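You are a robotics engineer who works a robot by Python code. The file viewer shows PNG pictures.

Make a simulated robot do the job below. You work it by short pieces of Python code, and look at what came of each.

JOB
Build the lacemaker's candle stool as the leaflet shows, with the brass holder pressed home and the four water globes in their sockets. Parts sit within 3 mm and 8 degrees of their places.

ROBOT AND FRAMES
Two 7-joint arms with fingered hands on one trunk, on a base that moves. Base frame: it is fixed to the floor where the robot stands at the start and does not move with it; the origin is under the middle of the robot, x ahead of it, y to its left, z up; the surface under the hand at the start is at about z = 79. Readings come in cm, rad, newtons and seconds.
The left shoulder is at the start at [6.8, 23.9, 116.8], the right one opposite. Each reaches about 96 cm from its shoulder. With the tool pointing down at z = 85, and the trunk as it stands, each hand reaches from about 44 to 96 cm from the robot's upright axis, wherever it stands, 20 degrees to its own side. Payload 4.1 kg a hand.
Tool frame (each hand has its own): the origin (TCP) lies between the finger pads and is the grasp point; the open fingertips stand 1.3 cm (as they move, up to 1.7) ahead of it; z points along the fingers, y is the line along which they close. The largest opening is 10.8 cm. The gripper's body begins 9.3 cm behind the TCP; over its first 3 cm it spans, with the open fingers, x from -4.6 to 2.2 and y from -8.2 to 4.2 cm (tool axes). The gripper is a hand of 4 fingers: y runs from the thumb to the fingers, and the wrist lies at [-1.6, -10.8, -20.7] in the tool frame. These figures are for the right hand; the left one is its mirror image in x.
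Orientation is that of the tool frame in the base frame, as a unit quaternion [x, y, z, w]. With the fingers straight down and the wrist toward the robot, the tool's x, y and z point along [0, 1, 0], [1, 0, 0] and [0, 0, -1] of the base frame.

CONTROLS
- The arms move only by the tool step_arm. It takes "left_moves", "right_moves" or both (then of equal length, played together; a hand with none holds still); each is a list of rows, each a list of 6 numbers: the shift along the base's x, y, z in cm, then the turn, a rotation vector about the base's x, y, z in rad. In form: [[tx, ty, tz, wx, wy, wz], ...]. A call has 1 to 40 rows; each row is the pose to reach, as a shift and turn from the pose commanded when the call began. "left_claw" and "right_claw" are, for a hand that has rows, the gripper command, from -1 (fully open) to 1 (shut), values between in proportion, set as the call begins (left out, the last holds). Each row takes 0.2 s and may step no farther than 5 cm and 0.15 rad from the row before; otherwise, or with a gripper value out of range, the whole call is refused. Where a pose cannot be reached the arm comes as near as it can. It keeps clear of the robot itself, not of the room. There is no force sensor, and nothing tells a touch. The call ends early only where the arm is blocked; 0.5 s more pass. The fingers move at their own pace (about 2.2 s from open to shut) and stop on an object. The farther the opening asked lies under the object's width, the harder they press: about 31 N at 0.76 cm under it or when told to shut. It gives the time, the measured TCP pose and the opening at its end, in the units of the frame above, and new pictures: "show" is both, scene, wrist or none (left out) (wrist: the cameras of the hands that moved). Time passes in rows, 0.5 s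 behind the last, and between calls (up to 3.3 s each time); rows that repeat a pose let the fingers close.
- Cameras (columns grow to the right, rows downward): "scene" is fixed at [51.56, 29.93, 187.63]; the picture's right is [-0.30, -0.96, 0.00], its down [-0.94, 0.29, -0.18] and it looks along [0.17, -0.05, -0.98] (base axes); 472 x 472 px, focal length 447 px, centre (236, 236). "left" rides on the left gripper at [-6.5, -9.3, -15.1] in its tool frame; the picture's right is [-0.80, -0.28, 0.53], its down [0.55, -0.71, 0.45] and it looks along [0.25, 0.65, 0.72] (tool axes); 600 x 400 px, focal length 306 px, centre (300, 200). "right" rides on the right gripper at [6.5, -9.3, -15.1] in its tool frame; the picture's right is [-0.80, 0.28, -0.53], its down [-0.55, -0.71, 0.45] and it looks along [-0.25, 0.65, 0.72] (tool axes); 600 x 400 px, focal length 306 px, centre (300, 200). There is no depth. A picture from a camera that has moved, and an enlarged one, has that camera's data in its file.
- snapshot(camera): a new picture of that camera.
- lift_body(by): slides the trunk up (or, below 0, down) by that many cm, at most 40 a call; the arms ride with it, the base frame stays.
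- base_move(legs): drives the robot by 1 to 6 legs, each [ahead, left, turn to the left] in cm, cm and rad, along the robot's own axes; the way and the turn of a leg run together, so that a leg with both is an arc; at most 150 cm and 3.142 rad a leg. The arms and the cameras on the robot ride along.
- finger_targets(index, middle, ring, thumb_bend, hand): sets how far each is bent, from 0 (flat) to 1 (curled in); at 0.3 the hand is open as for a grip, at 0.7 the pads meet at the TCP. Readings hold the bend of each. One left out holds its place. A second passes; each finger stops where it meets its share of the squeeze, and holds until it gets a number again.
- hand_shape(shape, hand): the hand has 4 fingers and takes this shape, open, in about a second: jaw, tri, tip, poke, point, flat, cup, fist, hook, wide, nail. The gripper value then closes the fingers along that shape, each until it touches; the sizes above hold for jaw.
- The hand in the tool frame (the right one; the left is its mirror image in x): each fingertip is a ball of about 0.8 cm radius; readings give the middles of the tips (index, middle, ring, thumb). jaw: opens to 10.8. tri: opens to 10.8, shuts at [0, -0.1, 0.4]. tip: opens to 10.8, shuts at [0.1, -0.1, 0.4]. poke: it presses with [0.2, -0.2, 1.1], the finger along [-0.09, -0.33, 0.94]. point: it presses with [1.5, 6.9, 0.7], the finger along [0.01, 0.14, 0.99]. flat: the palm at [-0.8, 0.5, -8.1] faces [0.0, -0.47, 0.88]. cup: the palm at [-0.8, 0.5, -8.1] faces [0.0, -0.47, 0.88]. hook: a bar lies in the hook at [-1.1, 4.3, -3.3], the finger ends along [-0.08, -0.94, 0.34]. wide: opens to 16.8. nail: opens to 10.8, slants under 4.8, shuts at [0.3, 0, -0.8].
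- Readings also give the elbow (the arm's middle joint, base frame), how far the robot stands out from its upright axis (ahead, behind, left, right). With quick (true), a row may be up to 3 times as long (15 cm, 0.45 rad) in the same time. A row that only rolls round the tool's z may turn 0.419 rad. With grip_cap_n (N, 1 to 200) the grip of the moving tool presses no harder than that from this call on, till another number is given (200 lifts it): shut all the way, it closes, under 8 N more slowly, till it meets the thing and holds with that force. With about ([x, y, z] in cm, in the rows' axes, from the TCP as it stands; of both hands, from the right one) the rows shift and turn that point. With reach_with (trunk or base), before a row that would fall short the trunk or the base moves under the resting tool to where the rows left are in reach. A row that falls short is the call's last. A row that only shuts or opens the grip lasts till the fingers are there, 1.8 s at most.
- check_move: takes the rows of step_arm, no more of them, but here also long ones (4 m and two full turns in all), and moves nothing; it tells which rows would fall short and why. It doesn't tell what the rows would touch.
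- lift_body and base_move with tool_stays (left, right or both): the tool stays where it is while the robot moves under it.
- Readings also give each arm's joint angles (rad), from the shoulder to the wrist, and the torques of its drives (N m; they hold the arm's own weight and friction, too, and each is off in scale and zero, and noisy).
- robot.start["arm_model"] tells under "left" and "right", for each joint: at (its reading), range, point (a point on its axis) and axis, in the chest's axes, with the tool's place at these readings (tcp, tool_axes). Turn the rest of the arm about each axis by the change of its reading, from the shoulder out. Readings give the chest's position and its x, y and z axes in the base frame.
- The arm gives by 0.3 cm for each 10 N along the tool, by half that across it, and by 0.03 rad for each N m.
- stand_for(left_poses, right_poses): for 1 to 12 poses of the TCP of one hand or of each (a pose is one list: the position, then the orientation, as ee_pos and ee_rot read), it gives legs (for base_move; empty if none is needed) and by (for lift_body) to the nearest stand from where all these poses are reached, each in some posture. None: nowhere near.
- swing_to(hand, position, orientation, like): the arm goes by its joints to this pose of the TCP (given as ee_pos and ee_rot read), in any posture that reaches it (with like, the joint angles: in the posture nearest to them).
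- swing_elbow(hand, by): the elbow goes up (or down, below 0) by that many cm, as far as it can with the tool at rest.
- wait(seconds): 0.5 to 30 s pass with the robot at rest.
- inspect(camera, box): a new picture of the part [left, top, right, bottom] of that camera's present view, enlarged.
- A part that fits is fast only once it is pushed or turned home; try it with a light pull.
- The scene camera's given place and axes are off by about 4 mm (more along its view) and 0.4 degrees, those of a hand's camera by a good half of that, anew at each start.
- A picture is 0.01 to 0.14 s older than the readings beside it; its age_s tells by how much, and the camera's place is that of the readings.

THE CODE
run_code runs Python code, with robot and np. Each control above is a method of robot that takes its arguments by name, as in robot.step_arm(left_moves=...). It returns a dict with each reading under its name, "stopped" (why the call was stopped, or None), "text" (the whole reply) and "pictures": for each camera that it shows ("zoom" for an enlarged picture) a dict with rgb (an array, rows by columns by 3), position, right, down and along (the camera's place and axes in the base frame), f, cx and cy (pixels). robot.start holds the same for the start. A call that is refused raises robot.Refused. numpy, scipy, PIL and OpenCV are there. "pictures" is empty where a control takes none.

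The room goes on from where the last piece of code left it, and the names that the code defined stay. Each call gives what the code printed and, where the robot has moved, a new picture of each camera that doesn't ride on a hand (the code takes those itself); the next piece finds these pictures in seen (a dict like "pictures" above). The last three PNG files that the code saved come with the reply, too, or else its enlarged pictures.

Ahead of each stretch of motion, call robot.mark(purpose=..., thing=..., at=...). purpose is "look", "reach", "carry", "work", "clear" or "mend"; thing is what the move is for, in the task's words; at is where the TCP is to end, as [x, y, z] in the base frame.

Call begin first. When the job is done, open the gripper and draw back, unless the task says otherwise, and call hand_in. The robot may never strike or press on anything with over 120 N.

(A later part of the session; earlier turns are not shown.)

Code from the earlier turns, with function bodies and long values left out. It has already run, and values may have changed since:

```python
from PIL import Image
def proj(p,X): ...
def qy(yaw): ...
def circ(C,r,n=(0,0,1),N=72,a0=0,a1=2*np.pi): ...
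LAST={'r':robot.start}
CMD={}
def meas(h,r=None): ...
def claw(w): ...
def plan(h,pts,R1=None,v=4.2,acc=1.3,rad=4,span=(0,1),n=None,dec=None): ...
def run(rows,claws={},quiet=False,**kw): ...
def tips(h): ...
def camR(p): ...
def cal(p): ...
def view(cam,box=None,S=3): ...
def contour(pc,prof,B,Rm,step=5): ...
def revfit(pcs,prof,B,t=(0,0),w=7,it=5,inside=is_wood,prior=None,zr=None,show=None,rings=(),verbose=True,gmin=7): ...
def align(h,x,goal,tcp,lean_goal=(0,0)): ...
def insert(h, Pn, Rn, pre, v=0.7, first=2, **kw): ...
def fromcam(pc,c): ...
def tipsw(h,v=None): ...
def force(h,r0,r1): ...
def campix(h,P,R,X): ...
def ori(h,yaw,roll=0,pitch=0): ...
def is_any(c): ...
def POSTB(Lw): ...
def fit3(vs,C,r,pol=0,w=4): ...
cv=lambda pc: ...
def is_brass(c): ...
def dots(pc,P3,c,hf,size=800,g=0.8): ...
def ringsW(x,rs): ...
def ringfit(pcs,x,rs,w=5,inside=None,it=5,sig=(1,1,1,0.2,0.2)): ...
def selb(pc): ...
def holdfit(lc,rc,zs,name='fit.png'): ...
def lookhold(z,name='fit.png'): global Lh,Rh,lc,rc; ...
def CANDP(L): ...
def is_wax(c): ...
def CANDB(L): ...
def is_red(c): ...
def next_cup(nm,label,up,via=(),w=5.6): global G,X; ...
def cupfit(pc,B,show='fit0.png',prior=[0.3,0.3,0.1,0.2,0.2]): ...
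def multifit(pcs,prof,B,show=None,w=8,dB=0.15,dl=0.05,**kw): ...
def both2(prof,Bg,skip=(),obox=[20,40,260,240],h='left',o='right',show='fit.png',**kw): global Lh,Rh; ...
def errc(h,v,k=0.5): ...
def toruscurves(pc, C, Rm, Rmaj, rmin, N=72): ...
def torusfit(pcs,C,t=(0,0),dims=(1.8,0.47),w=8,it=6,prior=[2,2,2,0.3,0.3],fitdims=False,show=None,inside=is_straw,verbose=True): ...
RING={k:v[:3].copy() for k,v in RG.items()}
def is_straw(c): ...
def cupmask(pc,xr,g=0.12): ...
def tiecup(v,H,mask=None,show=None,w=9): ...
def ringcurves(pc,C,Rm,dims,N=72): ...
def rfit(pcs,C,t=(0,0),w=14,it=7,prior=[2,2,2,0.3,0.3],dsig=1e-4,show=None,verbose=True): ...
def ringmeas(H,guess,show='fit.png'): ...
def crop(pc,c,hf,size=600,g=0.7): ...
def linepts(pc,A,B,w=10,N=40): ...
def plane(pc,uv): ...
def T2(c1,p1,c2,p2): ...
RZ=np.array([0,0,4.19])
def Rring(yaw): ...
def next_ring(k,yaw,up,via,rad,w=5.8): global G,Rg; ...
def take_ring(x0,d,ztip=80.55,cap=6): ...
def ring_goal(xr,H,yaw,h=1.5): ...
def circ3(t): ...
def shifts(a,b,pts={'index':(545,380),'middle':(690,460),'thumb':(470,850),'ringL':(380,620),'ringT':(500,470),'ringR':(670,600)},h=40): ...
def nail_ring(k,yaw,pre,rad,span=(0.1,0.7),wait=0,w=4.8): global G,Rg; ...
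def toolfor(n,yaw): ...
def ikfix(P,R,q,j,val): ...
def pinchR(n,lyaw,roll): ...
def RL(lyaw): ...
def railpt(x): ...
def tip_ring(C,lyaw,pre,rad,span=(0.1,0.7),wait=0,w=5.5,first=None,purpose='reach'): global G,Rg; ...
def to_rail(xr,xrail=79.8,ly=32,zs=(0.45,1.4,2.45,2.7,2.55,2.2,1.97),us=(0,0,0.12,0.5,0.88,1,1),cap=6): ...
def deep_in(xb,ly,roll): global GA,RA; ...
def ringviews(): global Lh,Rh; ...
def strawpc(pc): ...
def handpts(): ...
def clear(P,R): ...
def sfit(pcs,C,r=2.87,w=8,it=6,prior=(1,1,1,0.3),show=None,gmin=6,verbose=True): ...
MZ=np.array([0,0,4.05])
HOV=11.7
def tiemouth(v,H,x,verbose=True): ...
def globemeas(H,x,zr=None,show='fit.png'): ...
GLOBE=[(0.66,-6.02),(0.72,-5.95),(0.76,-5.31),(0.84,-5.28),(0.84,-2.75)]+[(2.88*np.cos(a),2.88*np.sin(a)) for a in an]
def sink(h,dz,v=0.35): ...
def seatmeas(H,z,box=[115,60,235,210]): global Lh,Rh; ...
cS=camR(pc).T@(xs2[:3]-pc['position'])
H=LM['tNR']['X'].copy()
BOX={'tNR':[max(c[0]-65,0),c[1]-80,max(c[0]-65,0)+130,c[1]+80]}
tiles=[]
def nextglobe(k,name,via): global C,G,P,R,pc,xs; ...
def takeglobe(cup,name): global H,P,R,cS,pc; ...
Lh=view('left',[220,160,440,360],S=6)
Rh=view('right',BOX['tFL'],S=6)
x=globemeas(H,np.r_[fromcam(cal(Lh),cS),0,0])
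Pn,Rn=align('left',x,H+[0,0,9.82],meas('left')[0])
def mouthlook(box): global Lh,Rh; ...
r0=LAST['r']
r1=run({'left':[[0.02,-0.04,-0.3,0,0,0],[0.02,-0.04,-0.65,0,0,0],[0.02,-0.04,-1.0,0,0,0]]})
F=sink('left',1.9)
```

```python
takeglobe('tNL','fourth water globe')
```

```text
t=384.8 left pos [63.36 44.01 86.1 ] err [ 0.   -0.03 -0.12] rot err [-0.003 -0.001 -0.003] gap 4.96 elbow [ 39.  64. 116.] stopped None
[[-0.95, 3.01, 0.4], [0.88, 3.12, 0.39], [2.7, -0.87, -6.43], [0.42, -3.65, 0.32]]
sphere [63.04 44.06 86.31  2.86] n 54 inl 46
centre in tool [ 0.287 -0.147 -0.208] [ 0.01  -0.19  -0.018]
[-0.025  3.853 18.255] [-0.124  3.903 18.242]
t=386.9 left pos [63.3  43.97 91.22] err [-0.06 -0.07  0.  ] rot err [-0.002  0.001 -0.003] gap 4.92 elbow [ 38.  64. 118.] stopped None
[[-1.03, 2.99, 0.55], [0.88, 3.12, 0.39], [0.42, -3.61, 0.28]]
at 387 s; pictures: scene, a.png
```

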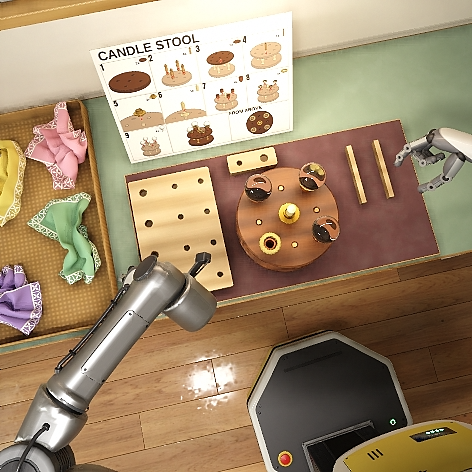

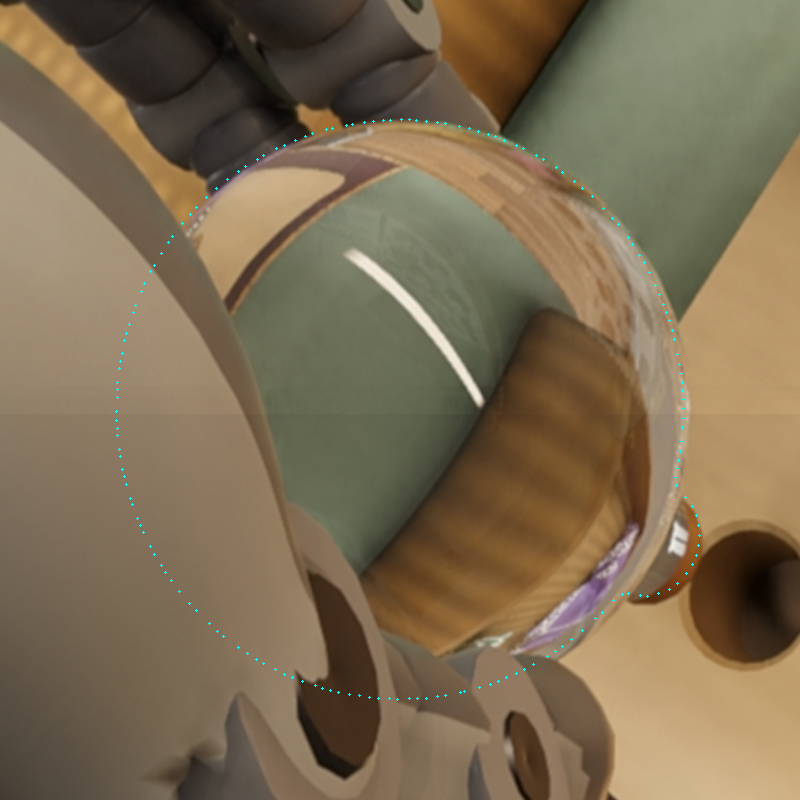

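```python
cT=np.array([0.1,-0.05,-0.2]);Rn=qy(0)
T=H+[0,0,HOV]-Rn.apply(cT);p=CMD['left'][0]
pts=[np.r_[p[0],p[1]-2,103.2],np.r_[T[0],T[1]+0.5,103.4],T]
rows=plan('left',pts,Rn,v=3.4,acc=0.55,rad=5,span=(0.1,0.88))
t=robot.check_move(left_moves=rows)['text'];print(len(rows),t[:200])
assert 'every row' in t
run({'left':rows})
print(tips('left')[[0,1,3]].tolist())
c=campix('right',*meas('right'),H+[0,0,8]);print(c)
BOX['tNL']=[0,c[1]-65,110,c[1]+75]
Lh=view('left',[220,160,440,360],S=6);Rh=view('right',BOX['tNL'],S=6)
Image.fromarray(Rh['rgb']).save('b.png')
x=globemeas(H,np.r_[fromcam(cal(Lh),cS),0,0])
```

```text
17 every row is in reach
left fingertips at the last pose, as now bent (base frame): [[66.7, 16.7, 101.5], [66.8, 18.6, 101.5], [63.3, 20.4, 109.0], [60.1, 18.1, 101.6]]
t=390.9 left pos [ 63.75  17.63 102.18] err [ 0.05 -0.09  0.19] rot err [ 0. -0. -0.] gap 3.87 elbow [ 50.  52. 121.] stopped None
[[-1.04, 2.31, 0.48], [0.88, 2.46, 0.42], [0.21, -2.86, 0.2]]
[12, 133]
tie left [ 0.15 -0.09  0.1 ] 61 res 0.26
tie right [-0.02  0.01 -0.01] 50 res 0.24
(50, [63.64, 17.89, 102.1], [0.6, 1.2])
(49, [63.67, 17.82, 102.17], [1.3, 1.0])
(49, [63.57, 17.81, 102.09], [0.8, -1.3])
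B [ 63.64  17.86 102.13] lean deg [0.8 1.2] n 80 med res 0.69 sd [0.   0.   0.01 0.09 0.12]
centre [-0.01  0.04 11.64] cork [-0.09 -0.07  1.9 ] lean [0.8 1.2]
at 391 s; pictures: scene, b.png, fit.png
```

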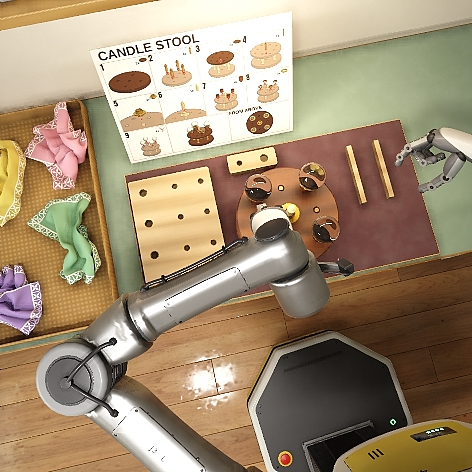

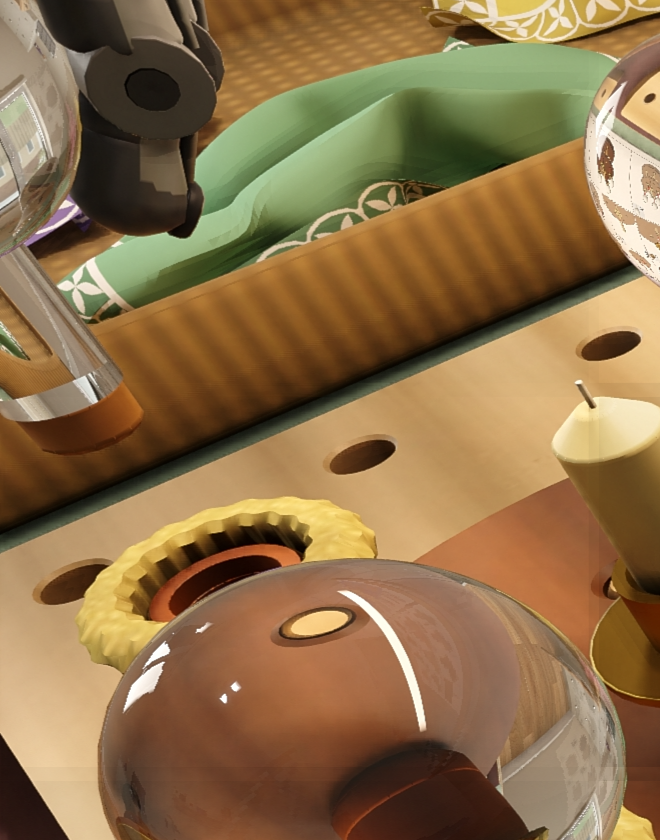

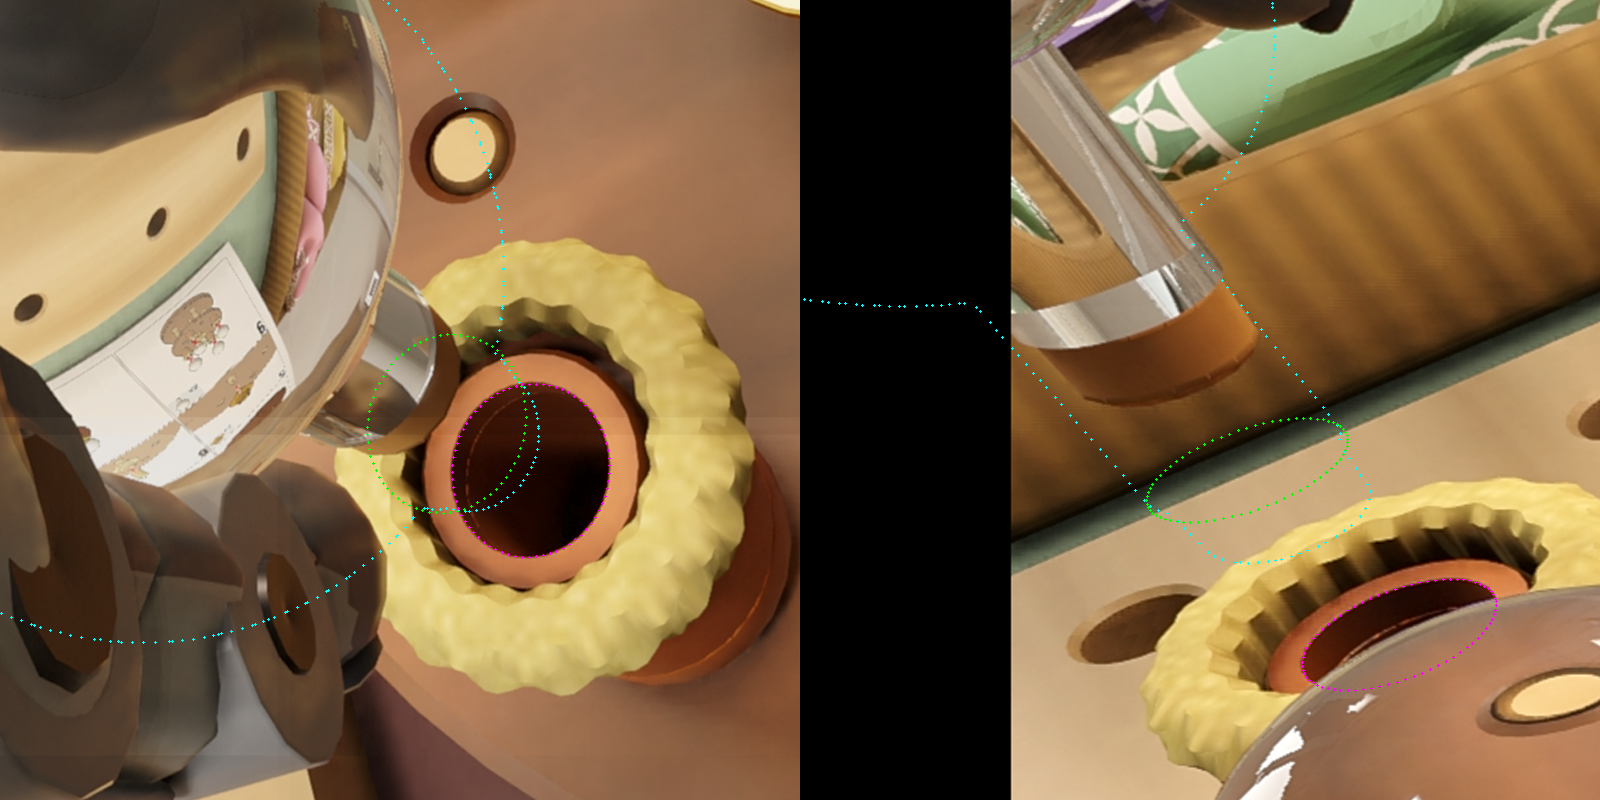

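```python
Lf=view('left');Image.fromarray(Lf['rgb']).resize((1200,800),Image.LANCZOS).save('a.png')
Lh=view('left',[200,120,440,360],S=6);Rh=view('right',[0,40,120,200],S=6)
best=None
for dz in (12.9,13.2,13.5):
    x=globemeas(H,np.r_[H+[0.05,0,dz],0,0],show='fit.png')
print(tips('left'))
```

```text
tie left [ 0.14 -0.09  0.1 ] 84 res 0.72
tie right [-0.02  0.01 -0.01] 50 res 0.23
(105, [63.72, 17.79, 103.46], [0.1, 0.1])
(97, [63.74, 17.79, 103.37], [1.8, 0.5])
(97, [63.72, 17.79, 103.43], [1.3, -1.2])
B [ 63.73  17.79 103.46] lean deg [0.4 0.2] n 161 med res 0.69 sd [0.   0.   0.01 0.06 0.07]
centre [ 0.07 -0.03 12.97] cork [ 0.03 -0.04  3.22] lean [0.4 0.2]
tie left [ 0.14 -0.09  0.09] 90 res 0.74
tie right [-0.02  0.01 -0.01] 50 res 0.23
(140, [63.84, 17.82, 103.82], [1.0, 1.1])
(124, [63.66, 17.83, 103.82], [0.2, 1.0])
(115, [63.67, 17.84, 103.85], [-0.4, 1.2])
B [ 63.84  17.82 103.83] lean deg [1.1 1.1] n 241 med res 0.66 sd [0.   0.   0.   0.04 0.04]
centre [ 0.18 -0.   13.35] cork [ 0.08 -0.11  3.6 ] lean [1.1 1.1]
tie left [ 0.14 -0.09  0.09] 90 res 0.74
tie right [-0.02  0.01 -0.01] 50 res 0.23
(228, [63.84, 17.7, 104.05], [2.0, 0.6])
(195, [63.77, 17.77, 103.98], [1.0, 0.5])
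(191, [63.77, 17.77, 103.98], [1.1, 1.0])
B [ 63.85  17.7  104.05] lean deg [2.1 0.6] n 315 med res 0.60 sd [0.   0.   0.   0.04 0.04]
centre [ 0.19 -0.12 13.57] cork [-0.02 -0.18  3.82] lean [2.1 0.6]
[[-1.04  2.31  0.48]
 [ 0.88  2.46  0.42]
 [ 2.68 -0.38 -7.12]
 [ 0.21 -2.86  0.2 ]]
at 391 s; pictures: a.png, fit.png
```

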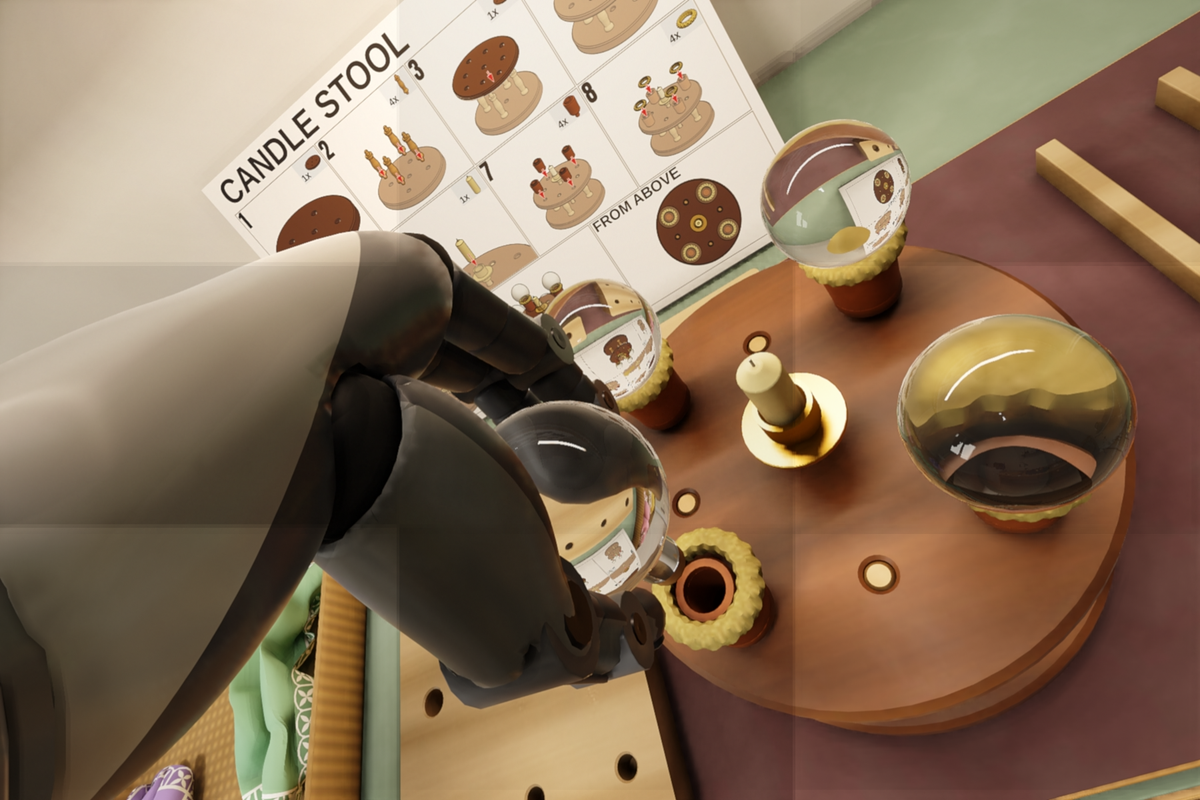

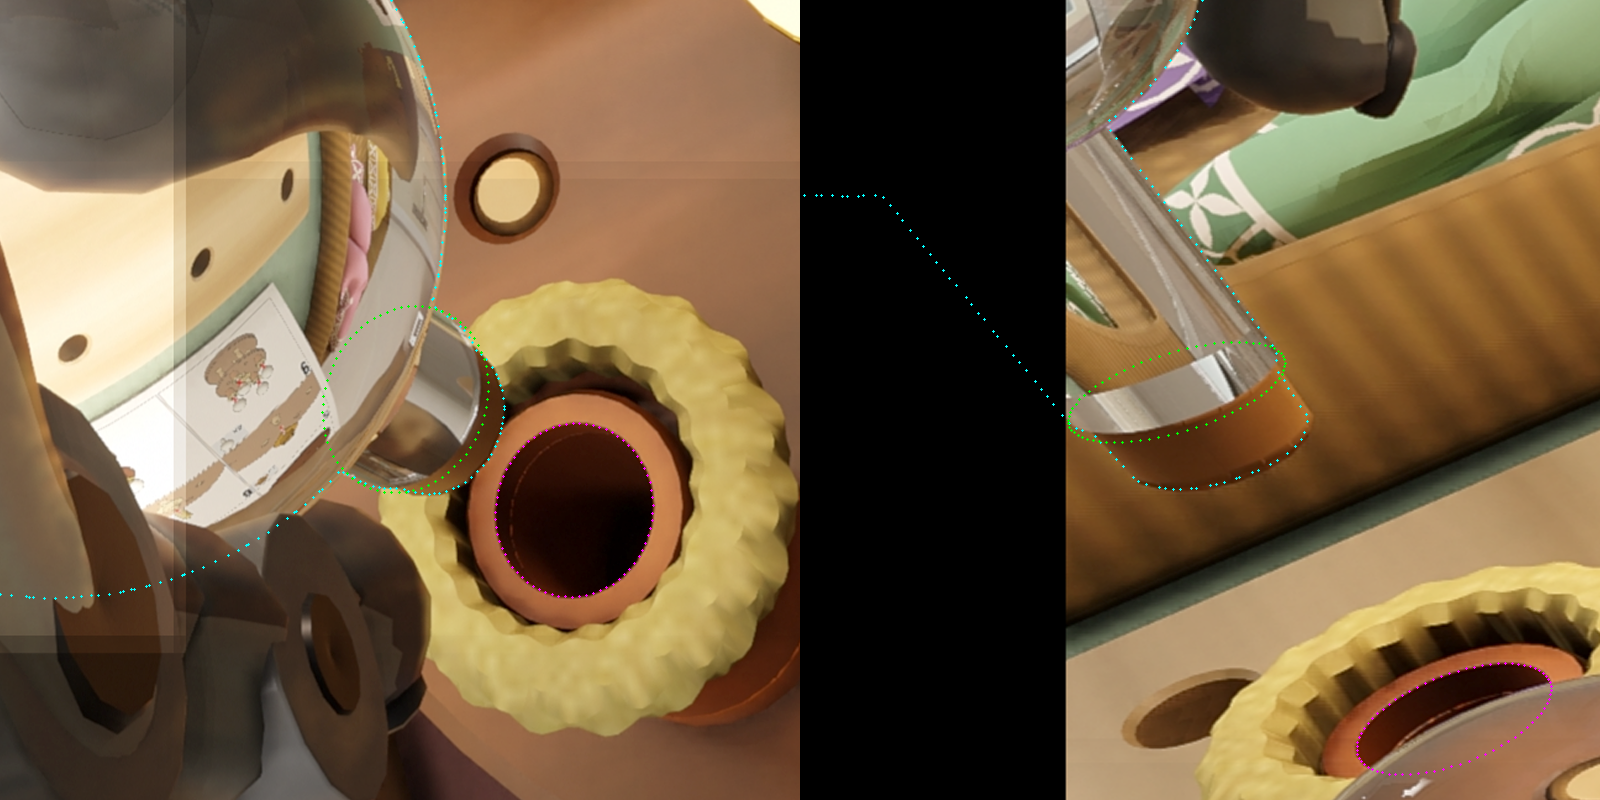

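```python
robot.mark(purpose='carry',thing='fourth water globe',at=[float(v) for v in H+[0,0,5.95]])
cS=camR(cal(Lh)).T@(x[:3]-tiemouth(Lh,H,x,verbose=False)['position'])
Pn,Rn=align('left',x,H+[0,0,11.2],meas('left')[0]);insert('left',Pn,Rn,0.8,v=0.4,first=2)
print(tips('left')[[0,1,3]].tolist())
Lh=view('left',[200,120,440,360],S=6);Rh=view('right',[0,60,120,210],S=6)
x=globemeas(H,np.r_[H+[0,0,11.2],0,0])
print(tipsw('left'))
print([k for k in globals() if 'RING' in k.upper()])
```

```text
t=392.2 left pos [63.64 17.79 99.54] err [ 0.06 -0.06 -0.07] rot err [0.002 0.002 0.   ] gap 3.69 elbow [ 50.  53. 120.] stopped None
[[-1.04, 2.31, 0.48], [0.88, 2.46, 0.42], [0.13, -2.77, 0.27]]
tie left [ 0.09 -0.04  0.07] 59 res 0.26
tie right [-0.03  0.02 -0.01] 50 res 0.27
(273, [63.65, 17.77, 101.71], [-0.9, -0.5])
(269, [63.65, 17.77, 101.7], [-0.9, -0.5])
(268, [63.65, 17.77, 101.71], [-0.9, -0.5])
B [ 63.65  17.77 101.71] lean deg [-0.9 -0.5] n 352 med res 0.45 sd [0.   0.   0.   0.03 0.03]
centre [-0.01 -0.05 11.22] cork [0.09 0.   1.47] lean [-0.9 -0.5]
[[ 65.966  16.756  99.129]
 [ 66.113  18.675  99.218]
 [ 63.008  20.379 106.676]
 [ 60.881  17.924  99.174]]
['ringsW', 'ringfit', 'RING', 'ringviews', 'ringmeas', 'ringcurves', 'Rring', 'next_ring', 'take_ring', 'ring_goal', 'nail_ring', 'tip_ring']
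at 392 s; pictures: scene, fit.png
```

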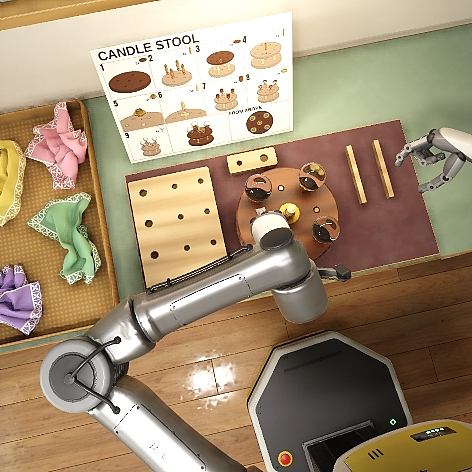

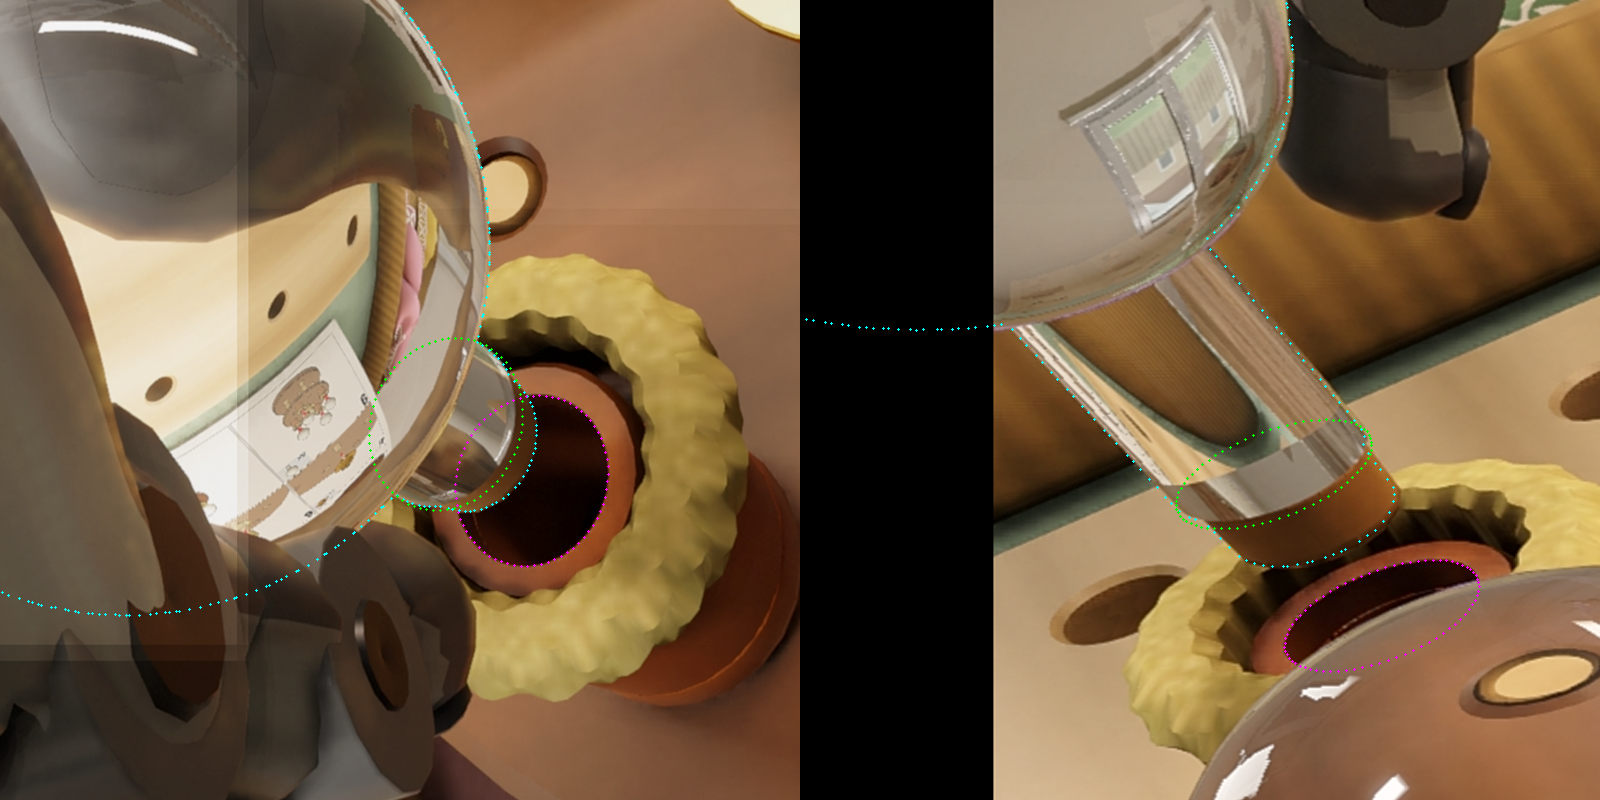

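```python
print(np.round(np.array(RING),2).tolist())
Pn,Rn=align('left',x,H+[0,0,9.75],meas('left')[0]);insert('left',Pn,Rn,0.7,v=0.35,first=2)
print(tips('left')[[0,1,3]].tolist(),tipsw('left'))
Lh=view('left',[200,120,440,360],S=6);Rh=view('right',[0,60,120,210],S=6)
tiles=[]
for pc in (cal(Lh),cal(Rh)):
    c=proj(pc,H+MZ+[0,0,0.4]);hf=np.linalg.norm(proj(pc,H+MZ+pc['right']*1.9)-proj(pc,H+MZ))
    Cc=H+[0,0,9.75];M,nr=contour(pc,GLOBE,Cc,np.eye(3))
    tiles.append(dots(pc,[M+Cc,circ(H+MZ,0.89),circ(Cc+[0,0,-5.28],0.84)],c,hf,size=800,g=0.6))
Image.fromarray(np.hstack(tiles)).save('b.png')
```

```text
Traceback (most recent call last):
  File "code217", line 1, in <module>
    print(np.round(np.array(RING),2).tolist())
          ~~~~~~~~^^^^^^^^^^^^^^^^^^
TypeError: unsupported operand type(s) for *: 'dict' and 'float'
at 392 s; pictures: none, as the robot has not moved
```

```python
print(RING)
Pn,Rn=align('left',x,H+[0,0,9.75],meas('left')[0]);insert('left',Pn,Rn,0.7,v=0.35,first=2)
print(tips('left')[[0,1,3]].tolist(),tipsw('left'))
Lh=view('left',[200,120,440,360],S=6);Rh=view('right',[0,60,120,210],S=6)
tiles=[]
for pc in (cal(Lh),cal(Rh)):
    c=proj(pc,H+MZ+[0,0,0.4]);hf=np.linalg.norm(proj(pc,H+MZ+pc['right']*1.9)-proj(pc,H+MZ))
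    Cc=H+[0,0,9.75];M,nr=contour(pc,GLOBE,Cc,np.eye(3))
    tiles.append(dots(pc,[M+Cc,circ(H+MZ,0.89),circ(Cc+[0,0,-5.28],0.84)],c,hf,size=800,g=0.6))
Image.fromarray(np.hstack(tiles)).save('b.png')
```

```text
{'r1': array([82.501,  5.502, 80.138]), 'r2': array([ 83.4  , -13.274,  80.37 ]), 'r3': array([ 83.751, -22.593,  80.37 ]), 'r4': array([ 71.53, -20.15,  80.37])}
t=393.5 left pos [63.6  17.9  98.09] err [ 0.05  0.02 -0.05] rot err [-0.002 -0.002  0.001] gap 3.74 elbow [ 50.  53. 119.] stopped None
[[-1.04, 2.31, 0.48], [0.96, 2.3, 0.35], [0.26, -2.81, 0.12]] [[ 65.922  16.863  97.662]
 [ 65.906  18.863  97.792]
 [ 63.055  20.579 105.2  ]
 [ 60.793  18.156  97.906]]
at 394 s; pictures: scene, b.png
```

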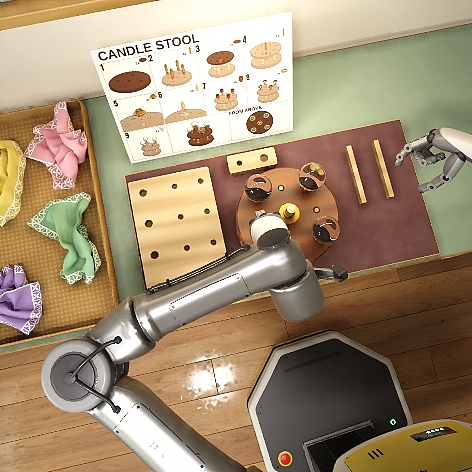

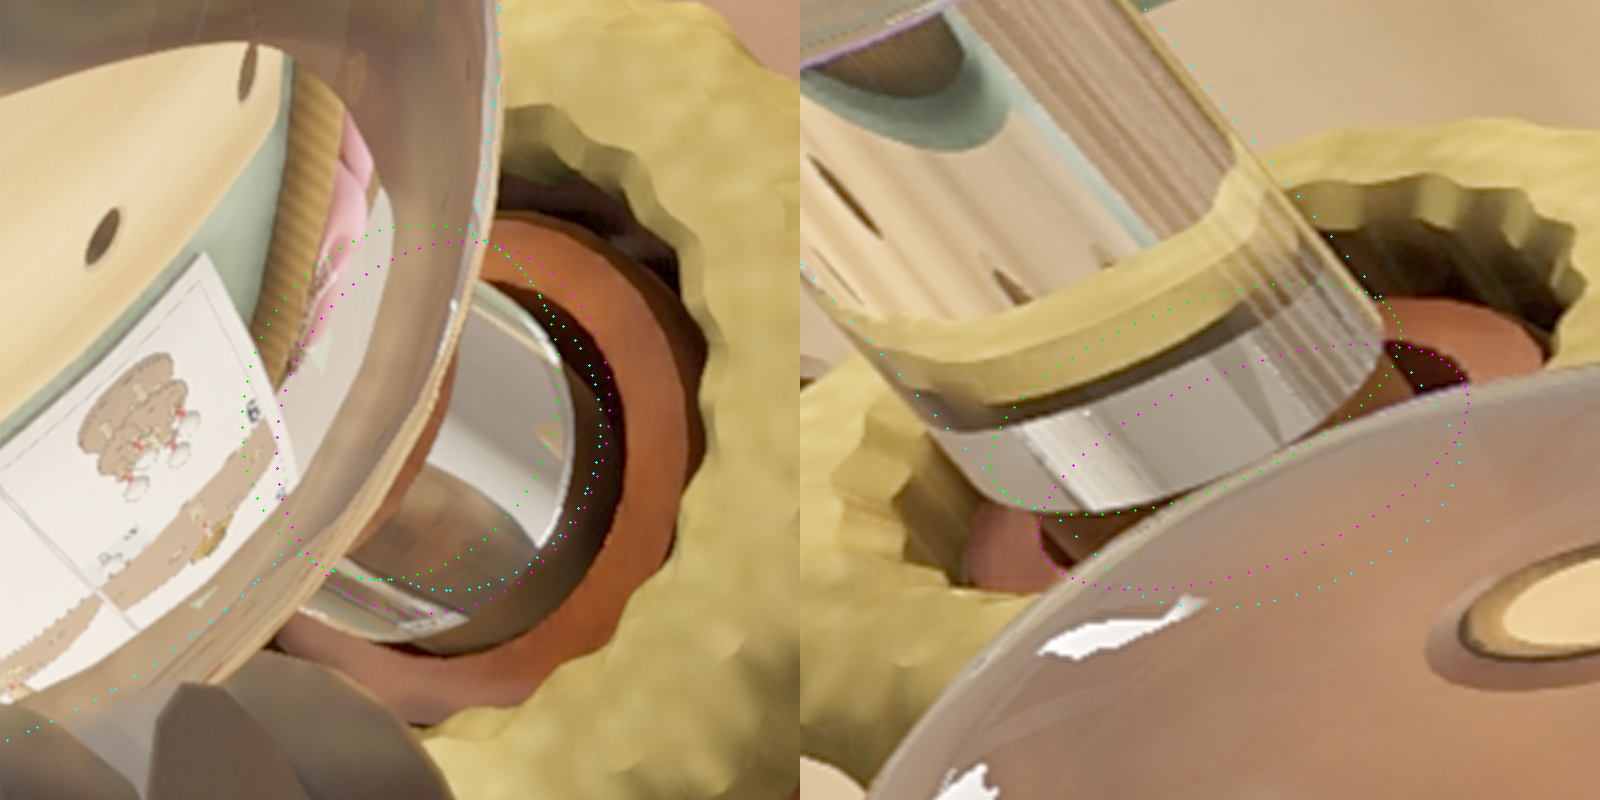

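```python
r0=LAST['r']
r1=run({'left':[[0.08,-0.03,-0.25,0,0,0],[0.08,-0.03,-0.6,0,0,0],[0.08,-0.03,-0.95,0,0,0],[0.08,-0.03,-1.3,0,0,0],[0.08,-0.03,-1.6,0,0,0]]});F=force('left',r0,r1);print(F,tips('left')[[0,1,3]].tolist(),tipsw('left'))
Lh=view('left',[200,120,440,360],S=6);Rh=view('right',[0,60,120,210],S=6)
Image.fromarray(Rh['rgb']).save('b.png')
pl=cal(Lh);pr=cal(Rh)
xs=sfit([pl,pr],H+[0,0,8.15],r=2.88,prior=(0.1,0.1,0.5,0.01),w=10,show='fit.png');print(xs[:3]-H)
```

```text
t=395.0 left pos [63.78 17.8  96.57] err [ 0.15 -0.05  0.03] rot err [-0.002 -0.002  0.001] gap 3.66 elbow [ 50.  53. 118.] stopped None
[-0.725 -0.889  0.925] [[-1.01, 2.25, 0.33], [0.96, 2.3, 0.35], [0.26, -2.81, 0.12]] [[ 66.038  16.793  96.291]
 [ 66.086  18.763  96.272]
 [ 63.235  20.479 103.68 ]
 [ 60.973  18.056  96.386]]
sphere [63.72 17.93 98.63  2.89] n 93 inl 71
[0.062 0.115 8.142]
at 395 s; pictures: scene, b.png, fit.png
```

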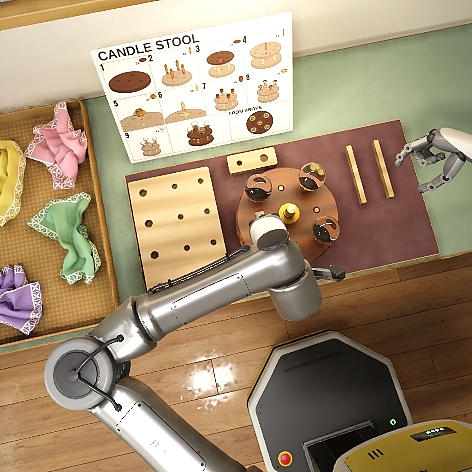

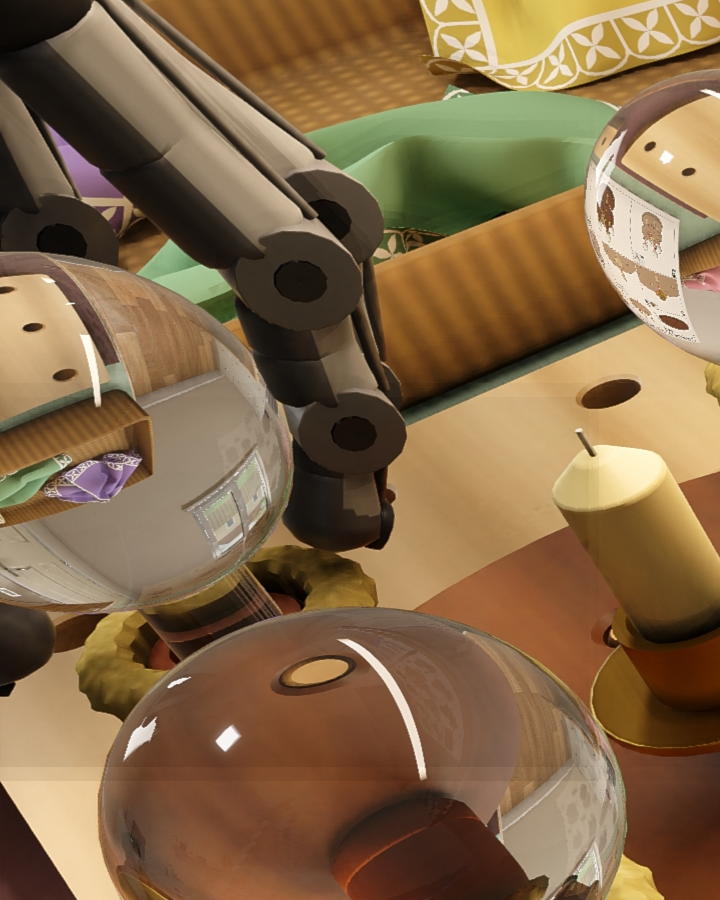

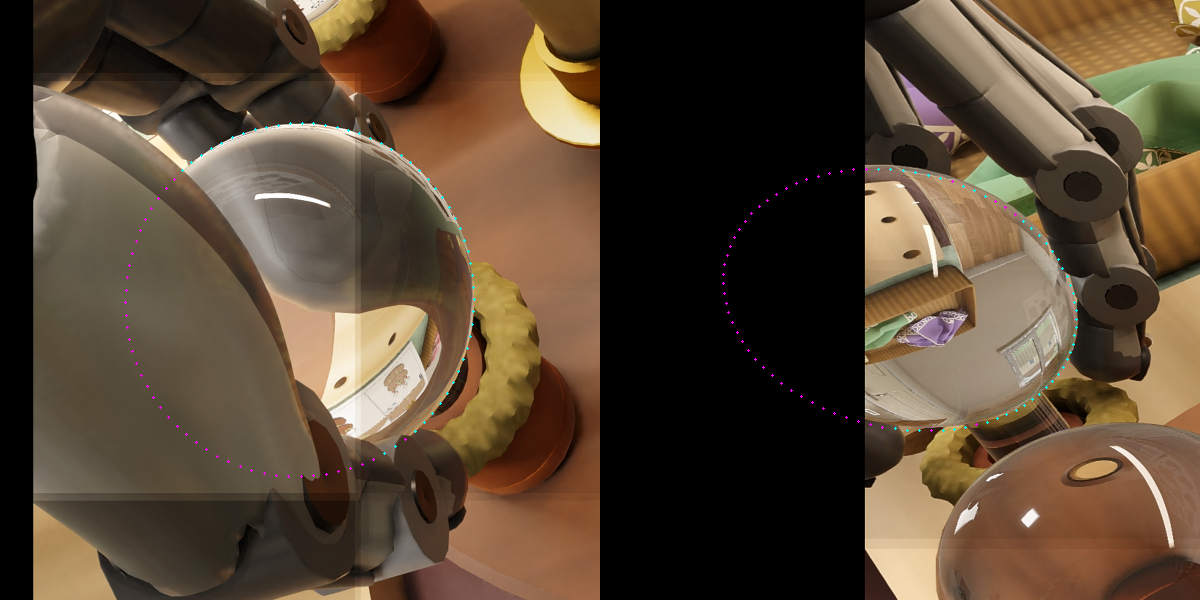

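```python
r=run({'left':[[0,0,-0.3,0,0,0]]*3},{'left':claw(7.2)})
Lh=view('left',[200,120,440,360],S=6);Rh=view('right',[0,60,120,210],S=6)
Image.fromarray(Rh['rgb']).save('b.png')
pl=cal(Lh);pr=cal(Rh)
xs=sfit([pl,pr],H+[0,0,7.1],r=2.88,prior=(0.1,0.1,0.5,0.01),w=12,show='fit.png');print(xs[:3]-H);print(tipsw('left'))
```

```text
t=396.1 left pos [63.64 17.79 96.27] err [ 0.01 -0.06  0.03] rot err [-0.002 -0.002  0.001] gap 5.89 elbow [ 50.  53. 118.] stopped None
sphere [63.74 17.79 97.55  2.87] n 106 inl 67
[ 0.082 -0.031  7.062]
[[ 67.479  16.895  95.977]
 [ 67.437  18.685  95.966]
 [ 62.796  20.489 102.883]
 [ 59.636  18.254  95.909]]
at 396 s; pictures: scene, b.png, fit.png
```

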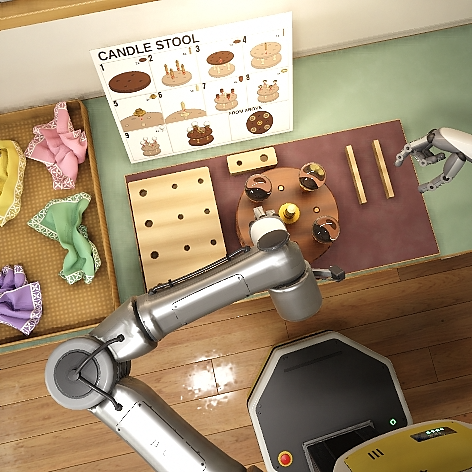

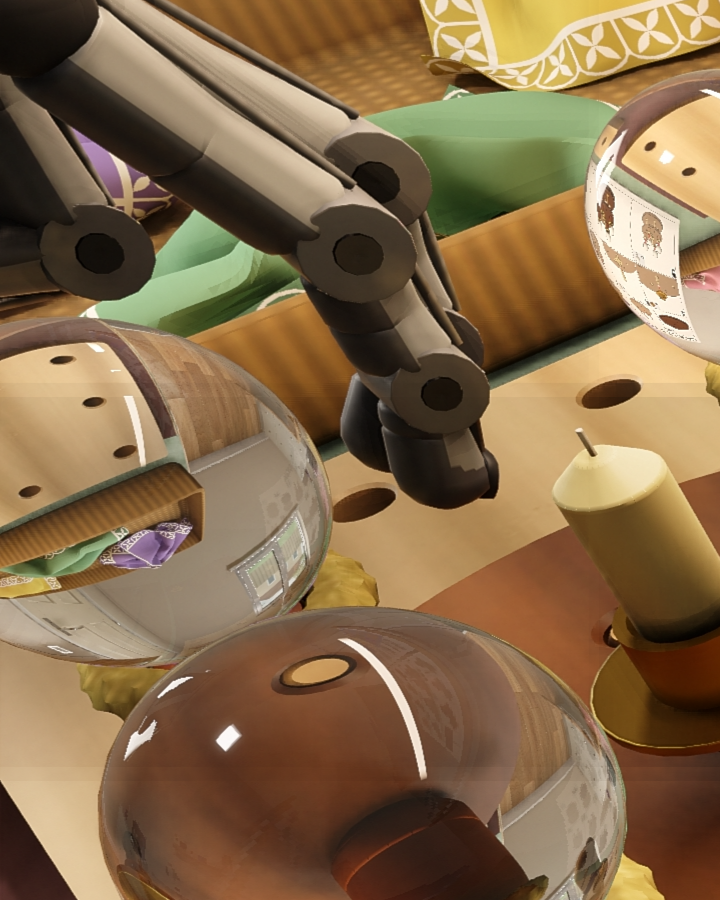

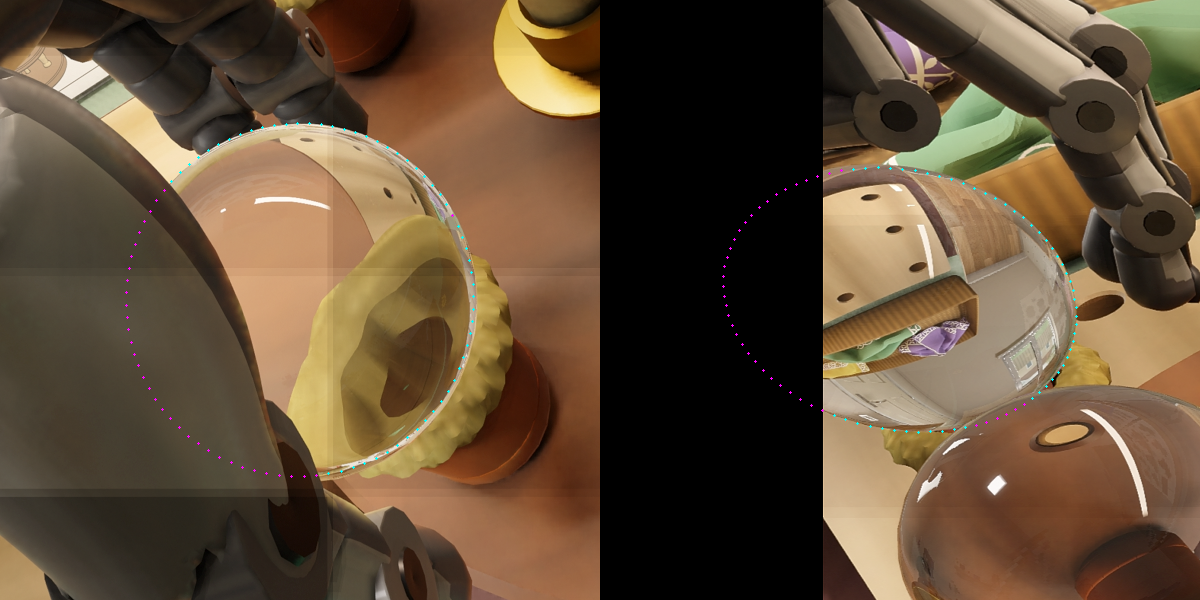

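```python
s=robot.snapshot(camera='left');print(s.get('left_finger_gap'),s.get('left_fingertips'))
p=CMD['left'][0];EL=np.array([54.,31,108]);ER=np.array([64.,-21,103])
robot.mark(purpose='clear',thing='finished candle stool',at=[float(v) for v in EL])
rl=[[0.]*6]+plan('left',[np.r_[p[:2],106],EL],qy(0),v=3.2,acc=0.7,rad=3)
n=len(rl);rr=plan('right',[ER],n=n)
t=robot.check_move(left_moves=rl,right_moves=rr)['text'];print(n,t[:300])
print(np.round(np.array(rl)[:,:3],1).tolist())
assert 'every row' in t
run({'left':rl,'right':rr},{'left':claw(8.2),'right':-1.0})
VL=view('left',[300,120,600,400],S=4);VR=view('right',[0,40,300,320],S=4);VS=view('scene',[215,150,355,290],S=6)
Image.fromarray(VL['rgb']).save('a.png');Image.fromarray(VR['rgb']).save('b.png');Image.fromarray(VS['rgb']).save('c.png')
```

```text
None None
14 every row is in reach
left fingertips at the last pose, as now bent (base frame): [[58.3, 30.1, 107.6], [58.3, 32.0, 107.6], [53.2, 33.7, 114.4], [49.5, 31.5, 107.7]]
right fingertips at the last pose, as now bent (base frame): [[67.1, -19.5, 102.6], [64.8, -24.7, 106.6], [65.1, -26.6, 106.4], [60.6
[[0.0, 0.0, 0.0], [0.0, 0.0, 0.3], [0.0, 0.0, 1.3], [0.0, 0.0, 2.9], [0.0, 0.0, 5.2], [-0.1, 0.1, 8.0], [-1.4, 1.8, 10.0], [-3.1, 4.3, 10.4], [-4.9, 6.7, 10.8], [-6.6, 9.0, 11.1], [-7.9, 10.8, 11.4], [-8.9, 12.1, 11.6], [-9.4, 12.9, 11.7], [-9.6, 13.1, 11.8]]
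t=399.5 left pos [ 53.83  30.98 107.99] err [-0.17 -0.02 -0.01] rot err [ 0.001 -0.004 -0.   ] gap 8.13 elbow [ 35.  65. 126.] stopped None
t=399.5 right pos [ 63.9  -21.09 103.02] err [-0.1  -0.09  0.02] rot err [ 0.005  0.006 -0.   ] gap 10.24 elbow [ 29. -52. 113.] stopped None
at 400 s; pictures: scene, a.png, b.png, c.png
```

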